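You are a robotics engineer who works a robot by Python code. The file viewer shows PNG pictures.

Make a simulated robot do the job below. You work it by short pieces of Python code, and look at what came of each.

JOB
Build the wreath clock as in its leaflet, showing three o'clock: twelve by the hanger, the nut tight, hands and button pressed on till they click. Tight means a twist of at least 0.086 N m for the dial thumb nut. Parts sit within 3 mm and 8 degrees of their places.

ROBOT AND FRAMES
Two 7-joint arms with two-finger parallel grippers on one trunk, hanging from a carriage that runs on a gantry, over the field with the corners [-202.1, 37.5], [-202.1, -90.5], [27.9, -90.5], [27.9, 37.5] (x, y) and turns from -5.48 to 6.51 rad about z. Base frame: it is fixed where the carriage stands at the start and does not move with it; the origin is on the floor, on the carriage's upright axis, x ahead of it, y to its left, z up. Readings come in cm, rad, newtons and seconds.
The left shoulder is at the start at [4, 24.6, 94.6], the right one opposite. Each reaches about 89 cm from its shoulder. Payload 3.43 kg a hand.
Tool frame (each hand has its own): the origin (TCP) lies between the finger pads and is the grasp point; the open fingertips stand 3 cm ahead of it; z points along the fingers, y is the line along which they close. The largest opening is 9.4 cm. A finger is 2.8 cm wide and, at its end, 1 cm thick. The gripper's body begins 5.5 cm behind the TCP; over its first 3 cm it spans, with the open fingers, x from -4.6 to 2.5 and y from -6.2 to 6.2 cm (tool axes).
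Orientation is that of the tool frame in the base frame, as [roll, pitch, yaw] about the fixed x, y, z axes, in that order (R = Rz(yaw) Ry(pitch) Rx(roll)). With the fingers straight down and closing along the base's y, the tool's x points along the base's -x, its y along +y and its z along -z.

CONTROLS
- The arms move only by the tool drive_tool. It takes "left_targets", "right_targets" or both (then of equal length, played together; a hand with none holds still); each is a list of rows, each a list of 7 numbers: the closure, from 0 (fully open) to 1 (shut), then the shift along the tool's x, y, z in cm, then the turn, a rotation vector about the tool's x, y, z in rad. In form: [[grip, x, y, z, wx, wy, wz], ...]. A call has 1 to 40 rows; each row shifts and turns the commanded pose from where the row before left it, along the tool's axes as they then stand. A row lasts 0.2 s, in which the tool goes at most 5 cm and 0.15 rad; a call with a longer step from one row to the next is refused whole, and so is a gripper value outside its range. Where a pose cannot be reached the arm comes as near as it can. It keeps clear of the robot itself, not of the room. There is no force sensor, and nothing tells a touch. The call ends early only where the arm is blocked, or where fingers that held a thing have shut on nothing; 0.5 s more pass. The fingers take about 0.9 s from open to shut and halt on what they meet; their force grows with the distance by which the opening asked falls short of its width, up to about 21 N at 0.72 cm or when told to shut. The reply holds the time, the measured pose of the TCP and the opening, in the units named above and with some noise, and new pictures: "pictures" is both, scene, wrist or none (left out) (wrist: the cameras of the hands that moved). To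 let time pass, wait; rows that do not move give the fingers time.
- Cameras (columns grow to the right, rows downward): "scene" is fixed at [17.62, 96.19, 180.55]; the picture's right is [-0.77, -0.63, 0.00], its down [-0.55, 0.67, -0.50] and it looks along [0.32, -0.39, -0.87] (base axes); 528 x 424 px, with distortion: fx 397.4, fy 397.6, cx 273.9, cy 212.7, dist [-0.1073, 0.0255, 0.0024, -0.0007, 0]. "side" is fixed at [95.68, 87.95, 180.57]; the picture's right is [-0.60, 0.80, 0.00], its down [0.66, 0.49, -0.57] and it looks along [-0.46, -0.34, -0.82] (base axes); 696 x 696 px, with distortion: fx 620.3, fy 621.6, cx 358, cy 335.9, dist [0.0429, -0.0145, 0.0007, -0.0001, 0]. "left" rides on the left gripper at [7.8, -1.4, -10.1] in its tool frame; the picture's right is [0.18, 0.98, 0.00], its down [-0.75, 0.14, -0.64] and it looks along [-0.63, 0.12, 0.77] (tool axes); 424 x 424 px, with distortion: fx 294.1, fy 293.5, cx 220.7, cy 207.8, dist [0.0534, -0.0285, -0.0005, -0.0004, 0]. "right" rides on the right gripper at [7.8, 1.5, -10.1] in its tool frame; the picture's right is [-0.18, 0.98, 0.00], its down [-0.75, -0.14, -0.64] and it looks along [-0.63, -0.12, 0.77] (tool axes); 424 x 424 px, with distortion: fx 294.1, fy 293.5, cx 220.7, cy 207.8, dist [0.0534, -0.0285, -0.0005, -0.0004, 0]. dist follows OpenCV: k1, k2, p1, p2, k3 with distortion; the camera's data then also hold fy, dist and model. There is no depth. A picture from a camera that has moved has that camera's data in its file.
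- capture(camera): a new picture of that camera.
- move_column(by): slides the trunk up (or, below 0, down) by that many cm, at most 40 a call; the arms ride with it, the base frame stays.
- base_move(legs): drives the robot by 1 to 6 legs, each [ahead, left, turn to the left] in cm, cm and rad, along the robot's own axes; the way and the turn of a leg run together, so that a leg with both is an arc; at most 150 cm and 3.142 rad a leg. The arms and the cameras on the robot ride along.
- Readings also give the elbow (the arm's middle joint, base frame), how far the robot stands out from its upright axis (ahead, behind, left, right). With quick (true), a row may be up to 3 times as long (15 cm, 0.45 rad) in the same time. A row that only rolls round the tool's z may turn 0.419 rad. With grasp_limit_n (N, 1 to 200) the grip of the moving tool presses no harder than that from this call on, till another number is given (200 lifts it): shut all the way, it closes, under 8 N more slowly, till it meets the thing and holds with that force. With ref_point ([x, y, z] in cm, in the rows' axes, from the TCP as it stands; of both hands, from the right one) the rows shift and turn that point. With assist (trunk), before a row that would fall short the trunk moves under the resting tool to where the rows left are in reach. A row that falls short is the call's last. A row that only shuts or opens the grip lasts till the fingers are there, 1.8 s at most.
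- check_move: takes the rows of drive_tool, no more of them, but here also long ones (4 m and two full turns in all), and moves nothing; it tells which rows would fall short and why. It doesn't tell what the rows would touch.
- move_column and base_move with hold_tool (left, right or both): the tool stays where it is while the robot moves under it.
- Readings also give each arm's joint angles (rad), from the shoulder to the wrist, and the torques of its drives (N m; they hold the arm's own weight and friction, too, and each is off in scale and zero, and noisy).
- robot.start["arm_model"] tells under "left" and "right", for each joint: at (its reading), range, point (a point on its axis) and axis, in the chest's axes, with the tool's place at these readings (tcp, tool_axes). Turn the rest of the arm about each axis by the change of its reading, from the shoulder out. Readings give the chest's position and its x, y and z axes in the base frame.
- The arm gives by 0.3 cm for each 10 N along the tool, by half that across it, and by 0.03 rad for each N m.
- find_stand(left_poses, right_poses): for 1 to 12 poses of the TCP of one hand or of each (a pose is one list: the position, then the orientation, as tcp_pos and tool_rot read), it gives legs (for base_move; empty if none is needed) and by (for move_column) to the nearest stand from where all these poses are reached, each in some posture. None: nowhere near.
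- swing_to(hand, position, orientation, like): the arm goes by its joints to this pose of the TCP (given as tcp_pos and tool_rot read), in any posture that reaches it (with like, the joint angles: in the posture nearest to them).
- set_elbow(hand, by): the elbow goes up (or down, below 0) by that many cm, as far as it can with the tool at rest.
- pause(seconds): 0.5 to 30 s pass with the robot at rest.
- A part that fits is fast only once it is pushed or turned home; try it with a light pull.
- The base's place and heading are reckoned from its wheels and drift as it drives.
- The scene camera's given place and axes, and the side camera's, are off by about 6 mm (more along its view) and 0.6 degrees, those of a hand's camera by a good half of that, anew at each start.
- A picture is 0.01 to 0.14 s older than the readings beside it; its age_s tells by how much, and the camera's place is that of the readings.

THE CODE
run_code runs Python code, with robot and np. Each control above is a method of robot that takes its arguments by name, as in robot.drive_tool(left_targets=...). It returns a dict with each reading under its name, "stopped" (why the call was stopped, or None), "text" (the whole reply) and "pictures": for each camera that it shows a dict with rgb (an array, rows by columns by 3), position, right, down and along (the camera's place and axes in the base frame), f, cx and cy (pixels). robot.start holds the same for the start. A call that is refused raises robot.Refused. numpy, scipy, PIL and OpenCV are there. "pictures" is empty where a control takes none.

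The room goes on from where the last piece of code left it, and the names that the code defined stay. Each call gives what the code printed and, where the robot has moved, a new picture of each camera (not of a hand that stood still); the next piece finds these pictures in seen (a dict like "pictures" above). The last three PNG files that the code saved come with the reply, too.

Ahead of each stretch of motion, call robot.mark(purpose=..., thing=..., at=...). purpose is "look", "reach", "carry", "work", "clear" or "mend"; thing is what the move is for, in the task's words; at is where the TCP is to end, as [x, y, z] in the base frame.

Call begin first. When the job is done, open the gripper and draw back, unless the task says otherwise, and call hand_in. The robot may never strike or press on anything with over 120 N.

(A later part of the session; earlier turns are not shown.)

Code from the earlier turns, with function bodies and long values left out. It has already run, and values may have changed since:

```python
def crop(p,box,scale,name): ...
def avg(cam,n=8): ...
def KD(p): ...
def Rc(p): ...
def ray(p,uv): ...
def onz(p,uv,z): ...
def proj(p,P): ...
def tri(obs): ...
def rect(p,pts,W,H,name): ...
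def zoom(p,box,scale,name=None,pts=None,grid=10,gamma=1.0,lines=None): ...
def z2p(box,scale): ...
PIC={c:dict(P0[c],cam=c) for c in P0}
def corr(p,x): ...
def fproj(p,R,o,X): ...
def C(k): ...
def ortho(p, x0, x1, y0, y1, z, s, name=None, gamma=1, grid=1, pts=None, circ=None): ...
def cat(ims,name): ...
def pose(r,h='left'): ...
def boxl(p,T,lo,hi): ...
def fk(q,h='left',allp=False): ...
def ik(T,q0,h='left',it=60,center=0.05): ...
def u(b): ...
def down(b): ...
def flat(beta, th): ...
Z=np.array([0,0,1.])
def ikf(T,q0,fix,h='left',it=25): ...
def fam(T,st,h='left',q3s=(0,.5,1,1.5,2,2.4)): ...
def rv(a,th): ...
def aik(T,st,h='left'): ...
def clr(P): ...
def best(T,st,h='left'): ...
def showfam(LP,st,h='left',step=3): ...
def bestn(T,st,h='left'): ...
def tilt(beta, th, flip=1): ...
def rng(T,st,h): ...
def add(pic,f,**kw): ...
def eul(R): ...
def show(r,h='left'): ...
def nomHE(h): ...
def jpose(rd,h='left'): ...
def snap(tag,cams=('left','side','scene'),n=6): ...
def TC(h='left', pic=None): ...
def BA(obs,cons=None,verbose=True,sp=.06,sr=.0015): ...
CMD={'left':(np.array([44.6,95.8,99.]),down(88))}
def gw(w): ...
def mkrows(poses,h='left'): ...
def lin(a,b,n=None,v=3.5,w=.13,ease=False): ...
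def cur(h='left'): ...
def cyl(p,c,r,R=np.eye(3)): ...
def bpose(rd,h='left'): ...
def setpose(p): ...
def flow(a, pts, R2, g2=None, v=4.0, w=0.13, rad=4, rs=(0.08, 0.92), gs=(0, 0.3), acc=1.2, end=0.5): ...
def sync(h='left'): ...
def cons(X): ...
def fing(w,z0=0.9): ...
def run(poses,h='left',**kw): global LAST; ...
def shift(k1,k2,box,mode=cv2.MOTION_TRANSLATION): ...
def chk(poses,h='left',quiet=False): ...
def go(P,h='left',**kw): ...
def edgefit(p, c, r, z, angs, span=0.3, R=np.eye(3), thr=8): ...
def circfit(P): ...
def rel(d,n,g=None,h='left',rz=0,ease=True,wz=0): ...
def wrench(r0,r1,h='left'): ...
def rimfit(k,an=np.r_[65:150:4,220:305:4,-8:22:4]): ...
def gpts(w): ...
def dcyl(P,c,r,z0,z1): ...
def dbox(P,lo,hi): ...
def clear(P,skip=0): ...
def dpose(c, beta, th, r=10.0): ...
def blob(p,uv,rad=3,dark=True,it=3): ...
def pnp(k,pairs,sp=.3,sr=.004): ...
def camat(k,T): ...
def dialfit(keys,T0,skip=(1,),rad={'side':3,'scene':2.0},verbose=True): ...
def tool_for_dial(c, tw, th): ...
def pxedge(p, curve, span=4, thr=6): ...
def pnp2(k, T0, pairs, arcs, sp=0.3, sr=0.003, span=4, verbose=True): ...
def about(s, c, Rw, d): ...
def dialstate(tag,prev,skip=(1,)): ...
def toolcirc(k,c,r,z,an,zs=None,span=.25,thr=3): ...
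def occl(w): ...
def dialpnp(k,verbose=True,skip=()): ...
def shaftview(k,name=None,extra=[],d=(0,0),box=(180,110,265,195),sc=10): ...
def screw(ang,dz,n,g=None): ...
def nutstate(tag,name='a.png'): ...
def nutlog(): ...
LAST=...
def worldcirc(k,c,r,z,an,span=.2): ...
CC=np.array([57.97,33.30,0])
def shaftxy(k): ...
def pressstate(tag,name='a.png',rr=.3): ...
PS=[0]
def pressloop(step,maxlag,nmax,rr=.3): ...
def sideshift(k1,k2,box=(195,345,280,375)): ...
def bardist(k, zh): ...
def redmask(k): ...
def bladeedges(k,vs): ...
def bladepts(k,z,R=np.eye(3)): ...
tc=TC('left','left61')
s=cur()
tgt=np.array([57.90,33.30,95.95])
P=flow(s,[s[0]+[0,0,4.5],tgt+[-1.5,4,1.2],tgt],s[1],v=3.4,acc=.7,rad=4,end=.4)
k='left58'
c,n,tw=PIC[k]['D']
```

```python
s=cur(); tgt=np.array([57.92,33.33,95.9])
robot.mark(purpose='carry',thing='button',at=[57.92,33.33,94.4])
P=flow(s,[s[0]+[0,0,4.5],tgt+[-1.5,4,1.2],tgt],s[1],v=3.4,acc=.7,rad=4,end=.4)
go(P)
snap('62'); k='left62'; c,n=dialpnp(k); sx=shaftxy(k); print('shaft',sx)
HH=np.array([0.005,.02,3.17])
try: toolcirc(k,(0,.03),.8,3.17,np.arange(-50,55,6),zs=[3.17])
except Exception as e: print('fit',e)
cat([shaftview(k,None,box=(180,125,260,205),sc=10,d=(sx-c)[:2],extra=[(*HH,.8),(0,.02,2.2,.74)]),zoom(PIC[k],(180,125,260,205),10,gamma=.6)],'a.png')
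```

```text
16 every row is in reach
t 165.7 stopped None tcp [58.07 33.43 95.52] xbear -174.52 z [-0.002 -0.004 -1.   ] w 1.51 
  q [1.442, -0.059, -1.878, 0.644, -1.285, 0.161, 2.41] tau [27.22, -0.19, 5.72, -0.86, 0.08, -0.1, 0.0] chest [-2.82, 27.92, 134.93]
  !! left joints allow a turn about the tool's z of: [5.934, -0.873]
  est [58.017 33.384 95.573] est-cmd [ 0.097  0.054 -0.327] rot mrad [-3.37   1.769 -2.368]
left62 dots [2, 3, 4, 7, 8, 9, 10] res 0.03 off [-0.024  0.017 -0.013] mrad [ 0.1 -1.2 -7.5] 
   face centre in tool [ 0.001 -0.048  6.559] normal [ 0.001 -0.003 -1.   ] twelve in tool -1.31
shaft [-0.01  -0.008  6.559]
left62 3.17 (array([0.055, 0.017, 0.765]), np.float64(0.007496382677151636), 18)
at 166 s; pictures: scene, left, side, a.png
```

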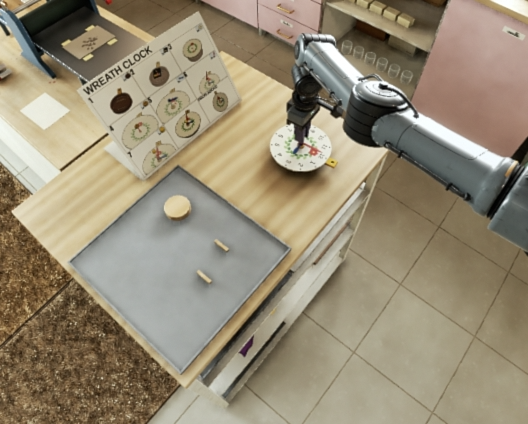

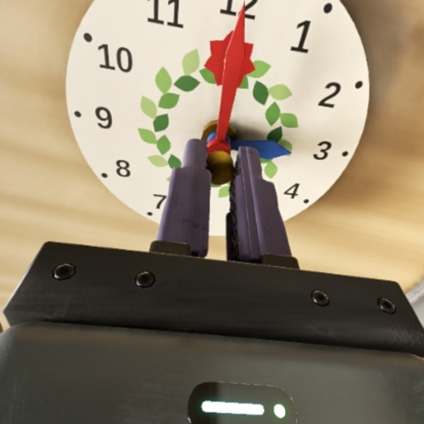

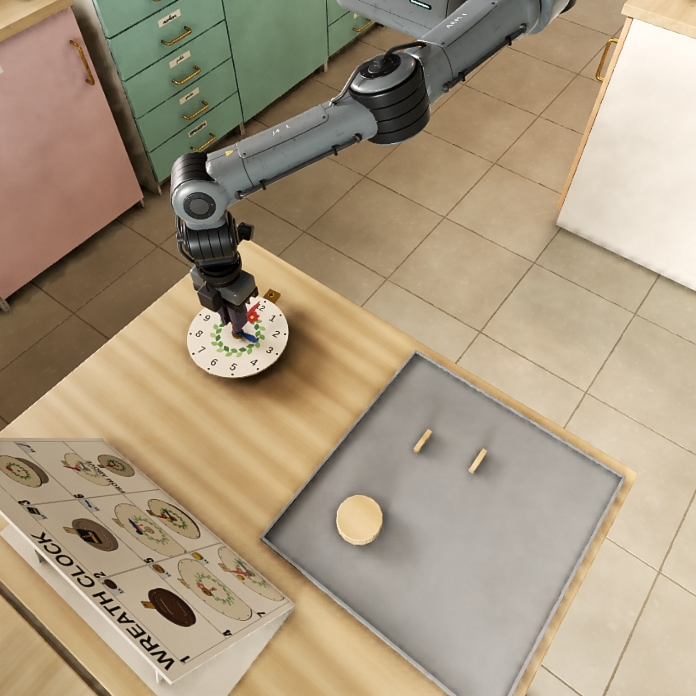

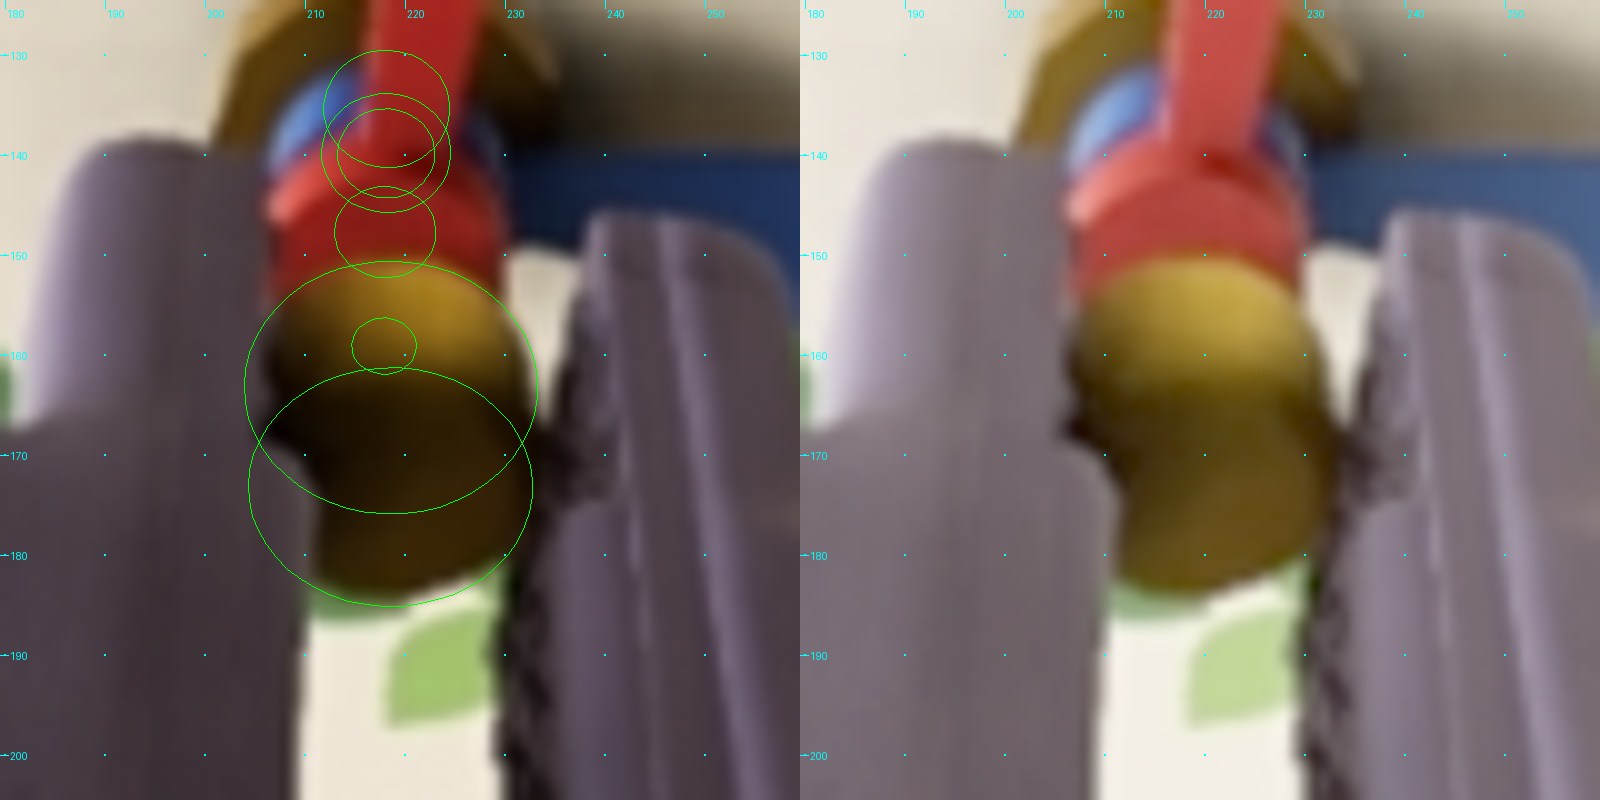

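```python
RB=LAST; Z0=(CMD['left'][0][2],PIC['left62']['D'][0][2])
go(rel([-.015,-.04,.8],4))
pressstate('63',rr=.8)
```

```text
4 every row is in reach
t 166.8 stopped None tcp [58.11 33.26 94.92] xbear -174.52 z [-0.002 -0.006 -1.   ] w 1.51 
  q [1.428, -0.075, -1.89, 0.609, -1.272, 0.168, 2.398] tau [26.69, -0.6, 5.39, -1.17, 0.06, -0.1, -0.05] chest [-2.83, 27.92, 134.93]
  !! left joints allow a turn about the tool's z of: [5.934, -0.873]
  est [58.097 33.273 94.918] est-cmd [ 0.158 -0.019 -0.182] rot mrad [-4.78   0.814 -1.838]
shaft [0.046 0.034 5.792] hub top over face 2.623 lag 0.033 force [-0.13  -0.222  0.823] twelve -1.32
at 167 s; pictures: scene, left, side, a.png
```

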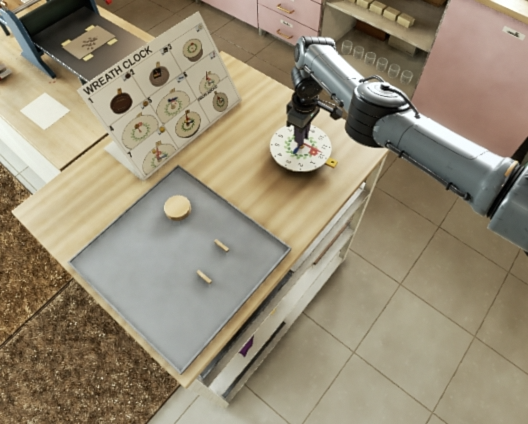

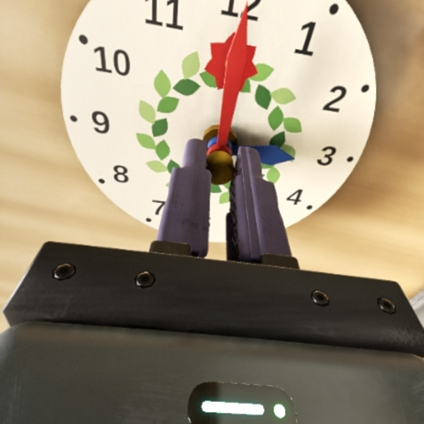

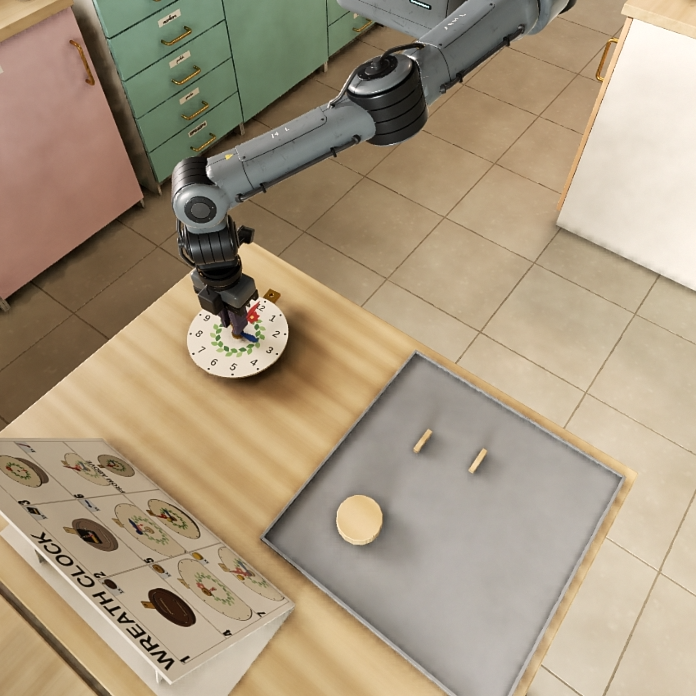

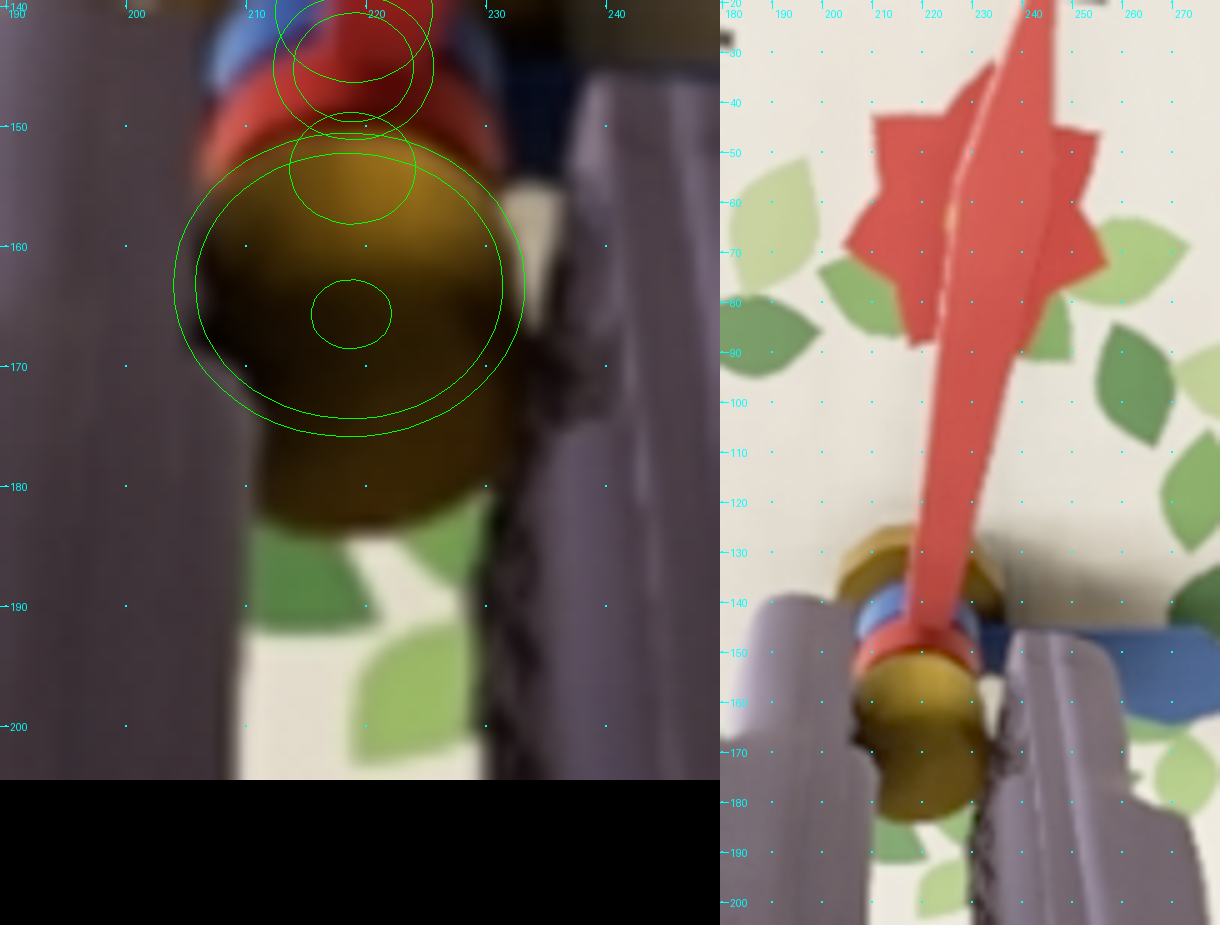

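```python
robot.mark(purpose='work',thing='button',at=[57.94,33.3,94.4])
pressloop(.22,.3,5,rr=.8)
```

```text
p11 shaft [0.062 0.027 5.608] hub top over face 2.438 lag 0.069 force [ 0.033 -0.056  1.827] twelve -1.32
p12 shaft [0.037 0.01  5.503] hub top over face 2.333 lag 0.184 force [-0.494  0.549  3.791] twelve -1.35
p13 shaft [0.032 0.009 5.504] hub top over face 2.334 lag 0.405 force [-4.224  0.753  9.47 ] twelve -1.33
t 168.2 stopped None tcp [58.11 33.25 94.53] xbear -174.52 z [-0.005 -0.003 -1.   ] w 1.51 
  q [1.419, -0.091, -1.901, 0.578, -1.272, 0.18, 2.384] tau [23.44, -0.54, 3.98, -1.63, 1.07, -0.35, -0.1] chest [-2.83, 27.94, 134.95]
  !! left joints allow a turn about the tool's z of: [5.934, -0.873]
at 168 s; pictures: scene, side, a.png
```

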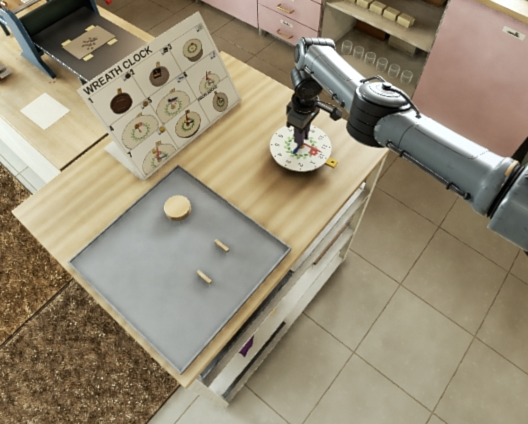

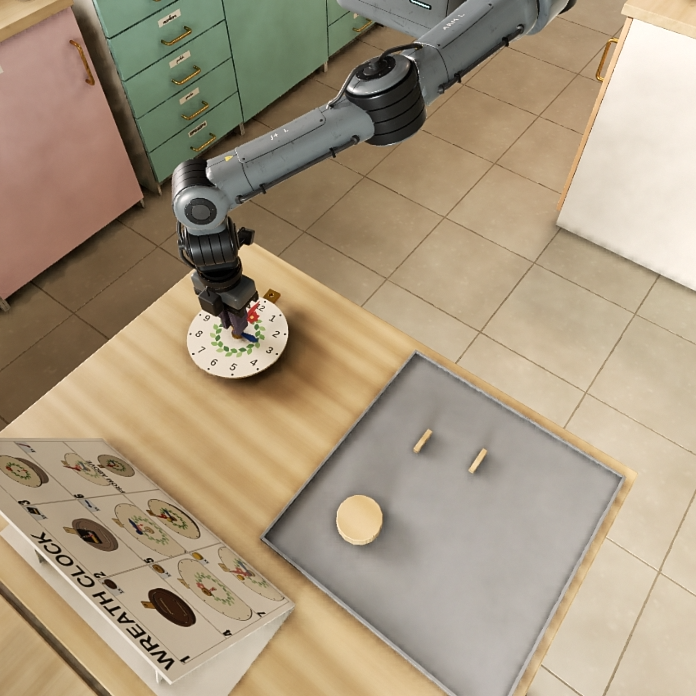

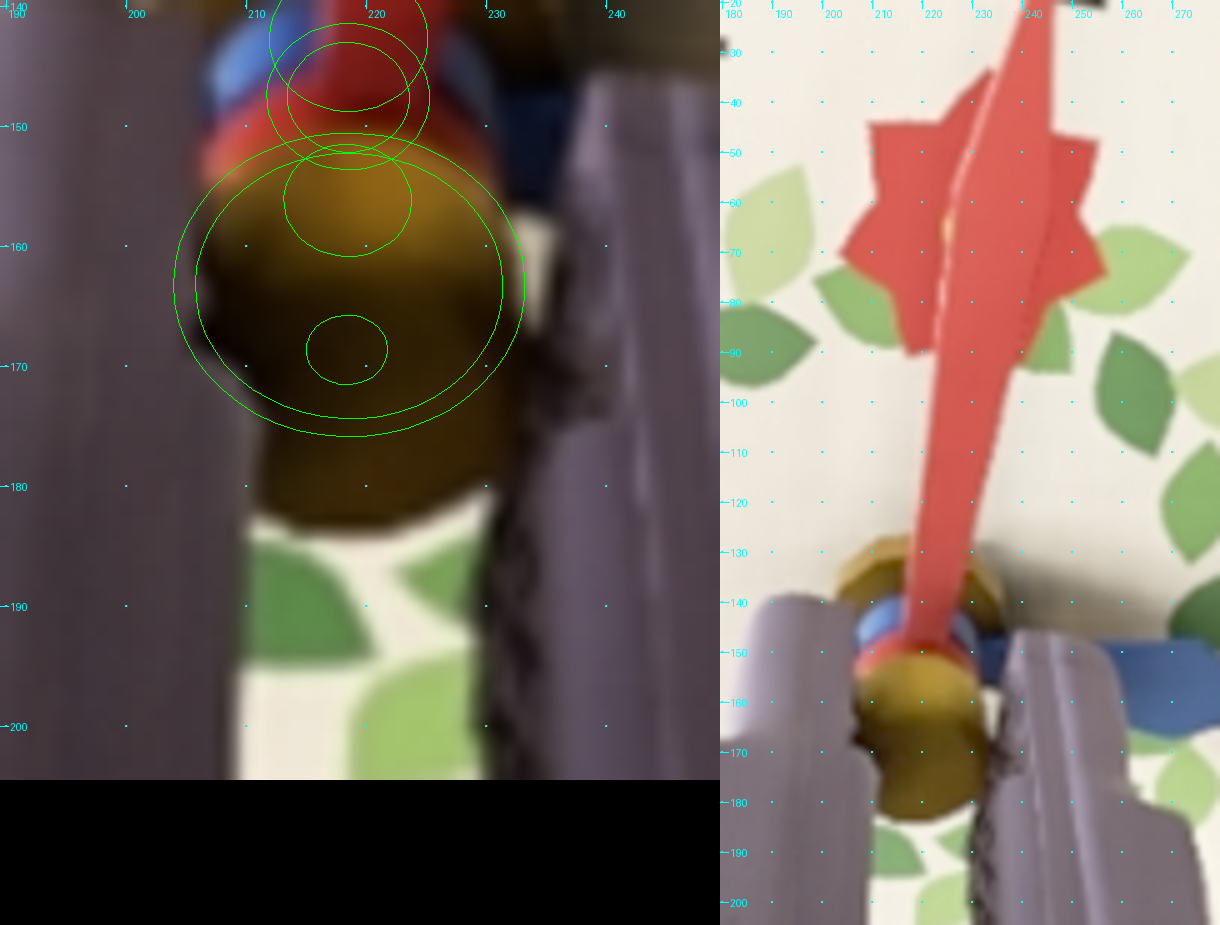

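```python
pressloop(.15,.3,1,rr=.8)
zz=PIC['leftp%d'%PS[0]]['D'][0][2]
if abs(zz-5.504)<.02:
    go(rel([0,0,-.72],3))
    pressstate('64',rr=.8)
    print(sideshift('sidep%d'%PS[0],'side64'))
```

```text
p14 shaft [0.035 0.01  5.502] hub top over face 2.332 lag 0.553 force [-5.169  0.655 15.77 ] twelve -1.36
t 168.5 stopped None tcp [58.13 33.25 94.52] xbear -174.58 z [-0.004 -0.003 -1.   ] w 1.52 
  q [1.419, -0.087, -1.897, 0.583, -1.271, 0.178, 2.386] tau [20.26, -0.2, 2.98, -1.51, 1.24, -0.5, -0.13] chest [-2.81, 27.94, 134.95]
  !! left joints allow a turn about the tool's z of: [5.934, -0.873]
3 every row is in reach
t 169.4 stopped None tcp [58.01 33.2  94.66] xbear -174.52 z [-0.003 -0.005 -1.   ] w 1.51 
  q [1.422, -0.079, -1.888, 0.602, -1.272, 0.166, 2.393] tau [27.87, -0.53, 5.47, -1.75, -0.17, 0.08, -0.08] chest [-2.82, 27.93, 134.92]
  !! left joints allow a turn about the tool's z of: [5.934, -0.873]
  est [57.986 33.198 94.658] est-cmd [ 0.047 -0.094 -0.352] rot mrad [-4.293  2.442 -2.558]
shaft [0.051 0.005 5.496] hub top over face 2.326 lag -0.173 force [ 0.52  -0.829 -1.991] twelve -1.14
[-0.16  -0.523]
at 169 s; pictures: scene, side, a.png
```

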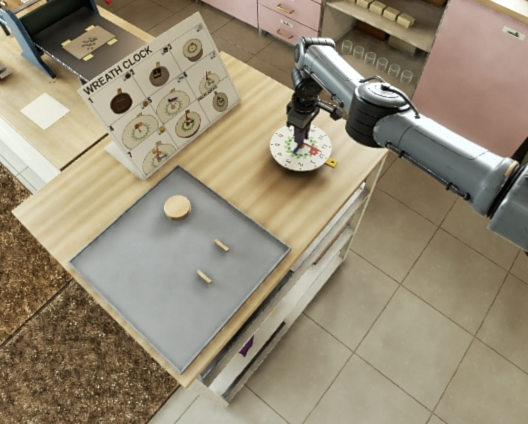

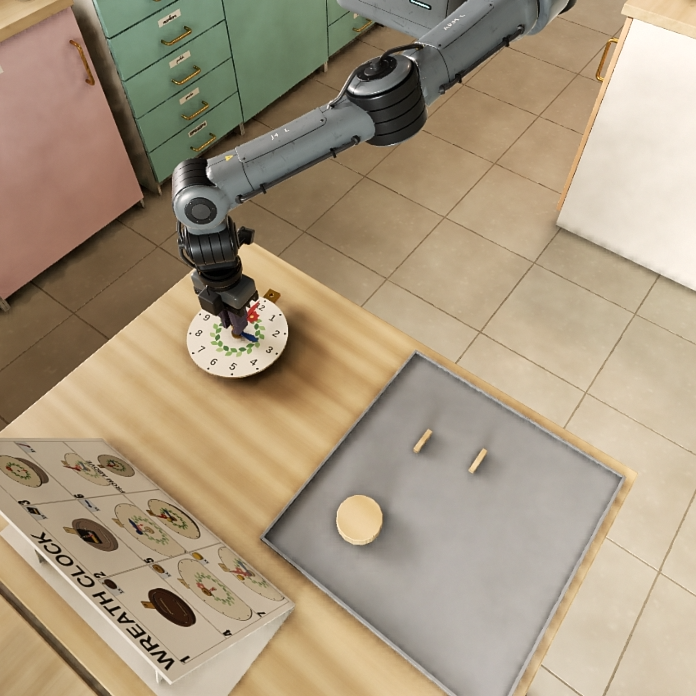

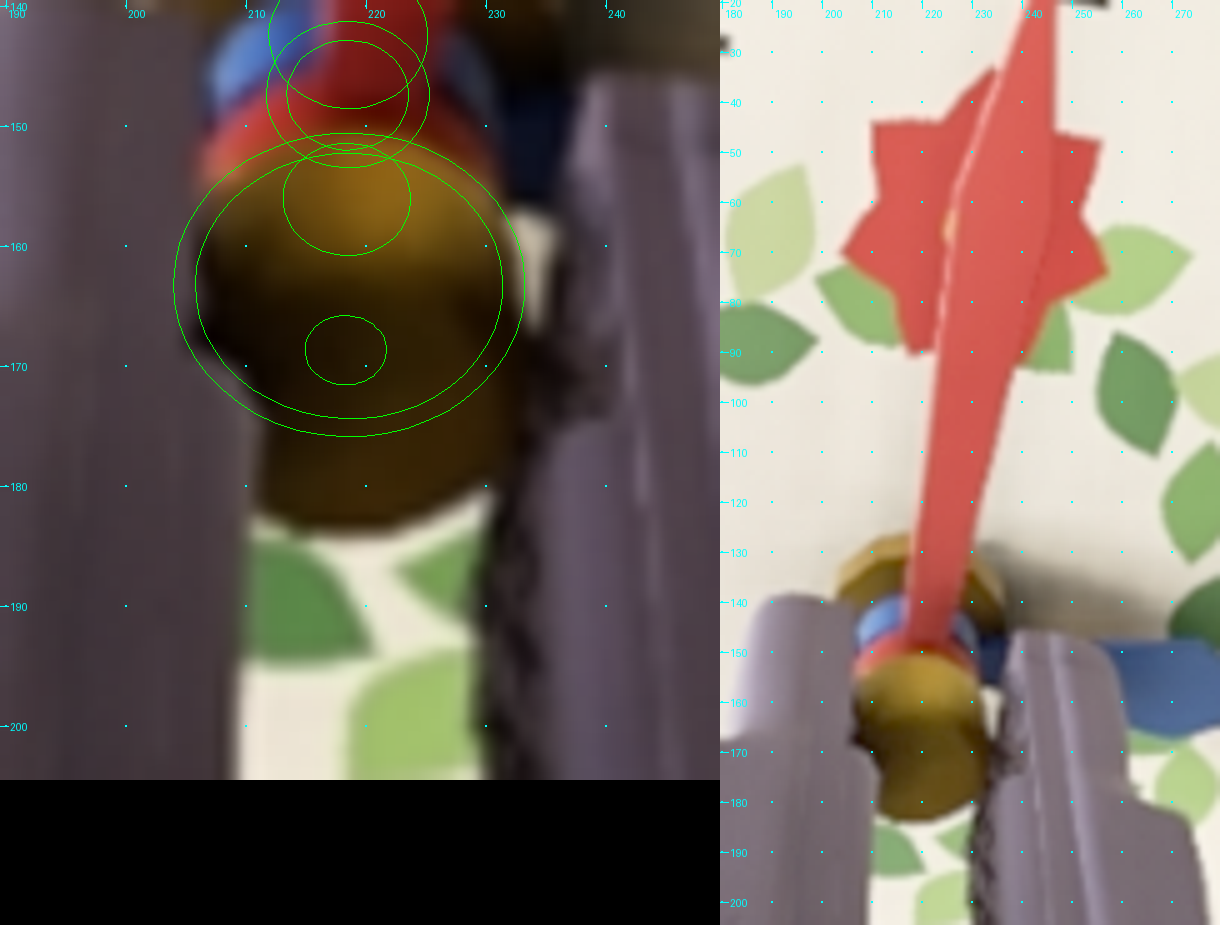

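```python
go(rel([0,0,.25],2))
fin=np.array([48.0,35.0,110.0])
robot.mark(purpose='clear',thing='button',at=fin.tolist())
go(rel([0,0,0],1,g=gw(3.6)))
s=cur()
P=flow(s,[s[0]+[0,0,6],fin],s[1],g2=0.0,v=3.5,acc=.8,rad=4,end=.6,gs=(.15,.8))
go(P)
snap('65'); k='left65'
try: c,n=dialpnp(k)
except Exception as e: print('pnp',e)
D=dialfit(['side65','scene65'],(CC+Z*88.98,rv(Z,np.radians(186.5))),skip=())
cat([zoom(PIC['side65'],(178,276,298,396),7),zoom(PIC['scene65'],(262,108,342,188),10)],'b.png')
zoom(PIC[k],(90,10,350,270),4,'a.png')
```

```text
2 every row is in reach
t 170.3 stopped None tcp [58.06 33.17 94.47] xbear -174.52 z [-0.003 -0.003 -1.   ] w 1.51 
  q [1.419, -0.086, -1.892, 0.588, -1.271, 0.171, 2.388] tau [26.92, -1.18, 5.27, -1.18, 0.05, 0.04, -0.05] chest [-2.83, 27.93, 134.94]
  !! left joints allow a turn about the tool's z of: [5.934, -0.873]
  est [58.03  33.169 94.494] est-cmd [ 0.091 -0.123 -0.266] rot mrad [-2.959  2.868 -2.379]
1 every row is in reach
t 171.0 stopped None tcp [58.06 33.15 94.48] xbear -174.52 z [-0.003 -0.003 -1.   ] w 3.59 
  q [1.419, -0.086, -1.892, 0.588, -1.271, 0.171, 2.388] tau [26.54, -0.43, 5.1, -0.81, -0.02, 0.04, -0.02] chest [-2.82, 27.93, 134.93]
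  !! left joints allow a turn about the tool's z of: [5.934, -0.873]
  est [58.03  33.157 94.5  ] est-cmd [ 0.091 -0.135 -0.26 ] rot mrad [-2.959  2.868 -2.379]
10 every row is in reach
t 173.5 stopped None tcp [ 48.19  35.03 109.78] xbear -174.52 z [-0.001 -0.005 -1.   ] w 9.41 
  q [1.831, 0.283, -1.904, 1.562, -1.311, 0.253, 2.936] tau [22.75, 0.59, 10.2, -1.17, -0.1, 0.05, 0.0] chest [-2.94, 27.93, 135.0]
  !! left joints allow a turn about the tool's z of: [6.283, 0.0]
  est [ 48.148  35.041 109.811] est-cmd [ 0.148  0.041 -0.189] rot mrad [-4.137  0.412 -1.942]
left65 dots [1, 2, 3, 4, 5, 6, 7, 10, 11, 12] res 0.03 off [-0.017  0.148 -0.03 ] mrad [ 1.3 -0.4 -5.8] 
   face centre in tool [-9.652 -2.722 20.752] normal [ 0.    -0.003 -1.   ] twelve in tool -1.20
dial face centre [58.009 33.175 88.992] twelve 186.51 tilt 0.14 toward 287 res 0.36
at 173 s; pictures: scene, left, side, b.png, a.png
```

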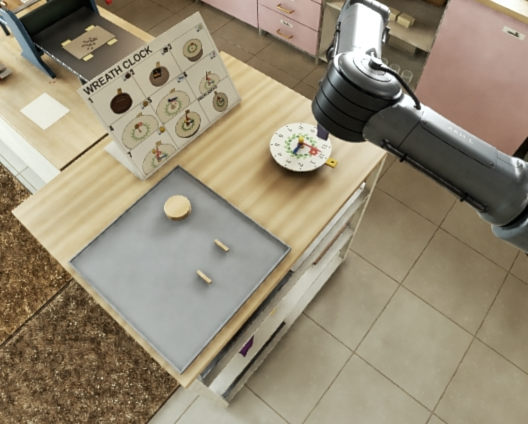

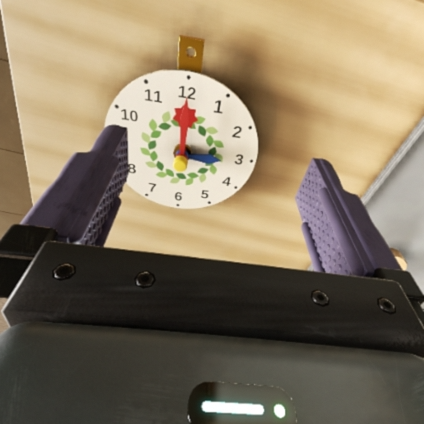

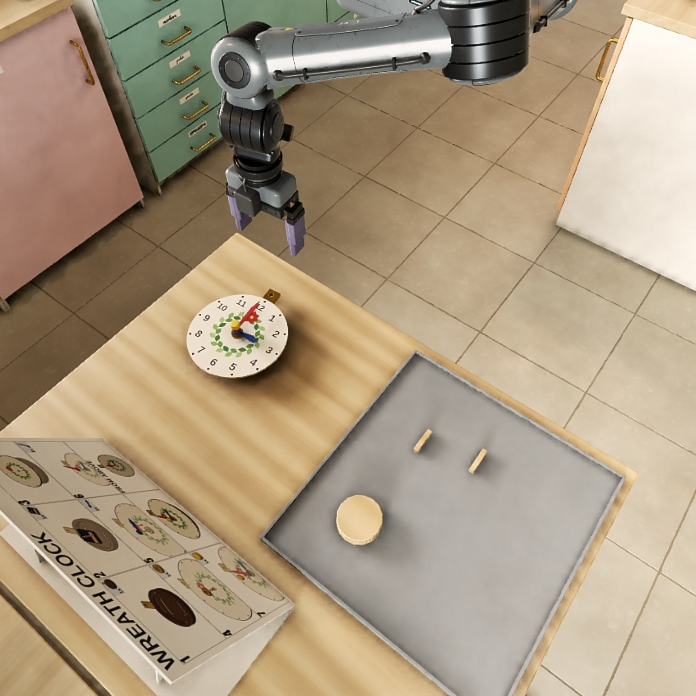

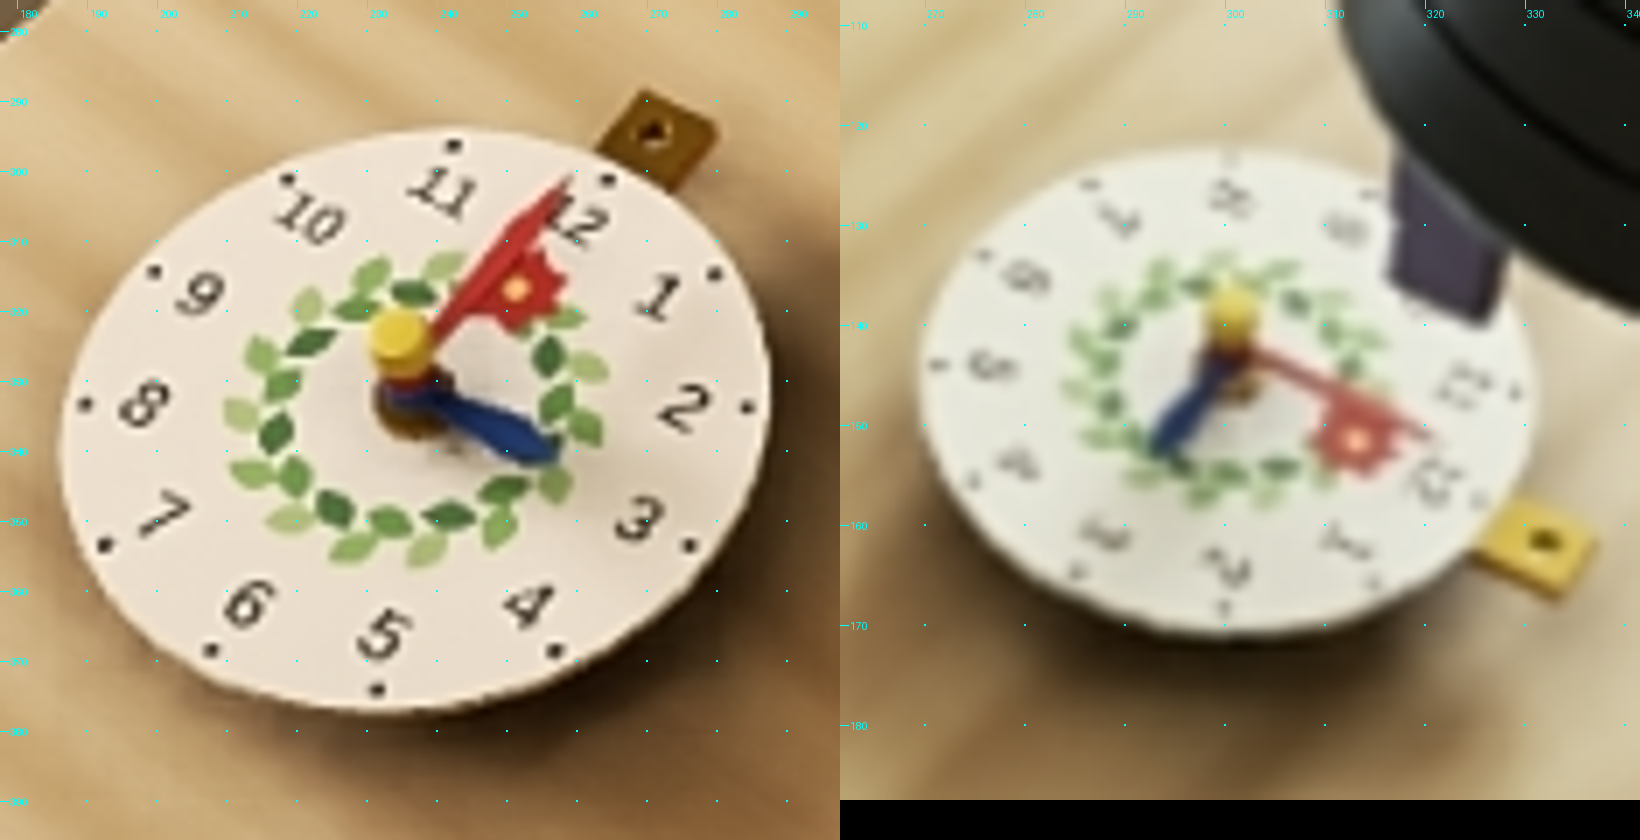

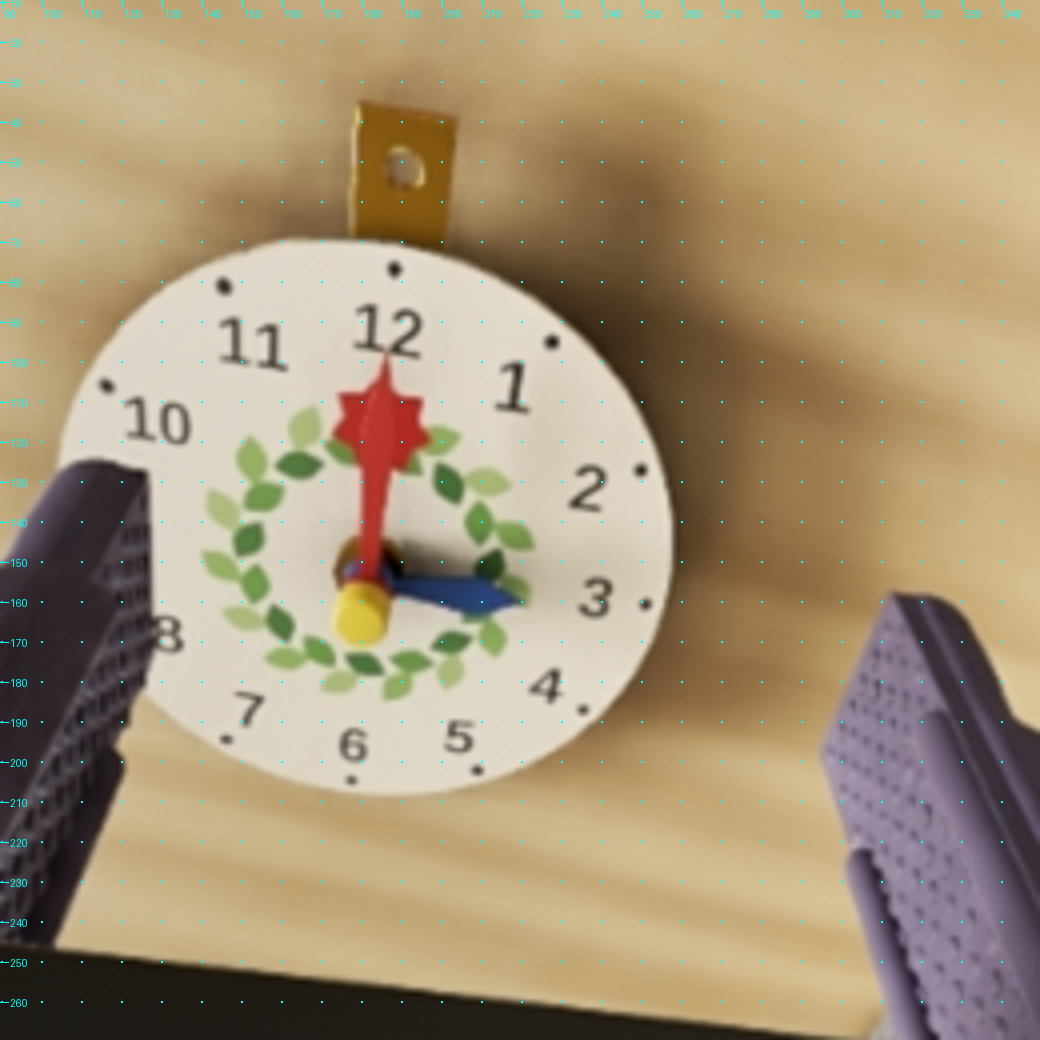

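```python
k='left65'; c,n,tw=PIC[k]['D']; tc=TC('left',k); three=np.cross(tw,n)
for name,px,h in [('minute tip',(186.2,97),1.7),('hour tip',(221.5,159.3),.95),('hanger hole',(190.5,51.2),-.35),('button top',(179.4,164.5),3.3)]:
    X=onz(tc,px,c[2]-h)-c; print(name,'r %.2f'%np.hypot(X@tw,X@three),'clockwise from twelve %.1f deg'%np.degrees(np.arctan2(X@three,X@tw)))
from PIL import Image
st=robot.start['pictures']; print(list(st))
key='side' if 'side' in st else 'scene'
a=np.asarray(st[key]['rgb']).astype(np.uint8); b=np.clip(PIC[key+'65']['rgb'],0,255).astype(np.uint8)
Image.fromarray(np.hstack([a,b])).save('c.png')
```

```text
minute tip r 7.06 clockwise from twelve 0.5 deg
hour tip r 4.76 clockwise from twelve 88.0 deg
hanger hole r 10.71 clockwise from twelve 0.0 deg
button top r 0.14 clockwise from twelve 8.2 deg
['scene', 'right', 'left', 'side']
at 173 s; pictures: c.png
```

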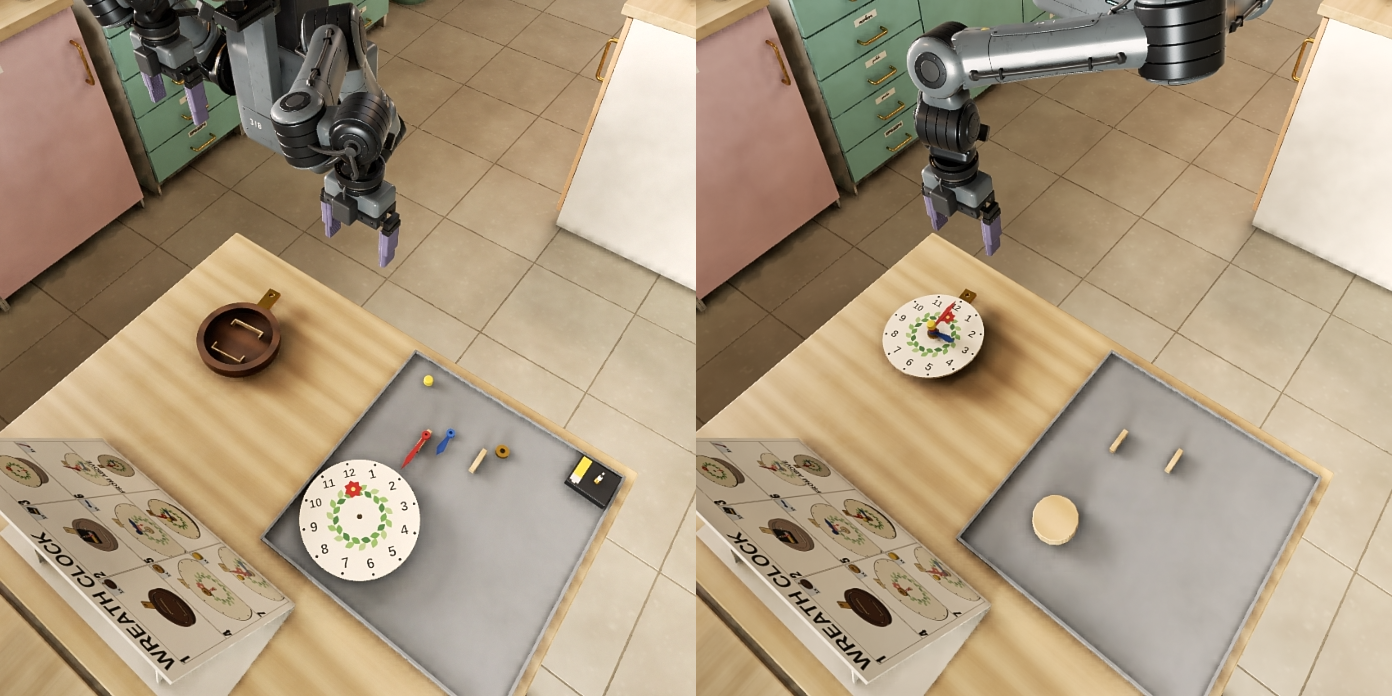

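Request:
hand_in()

```text
Handed in.
```

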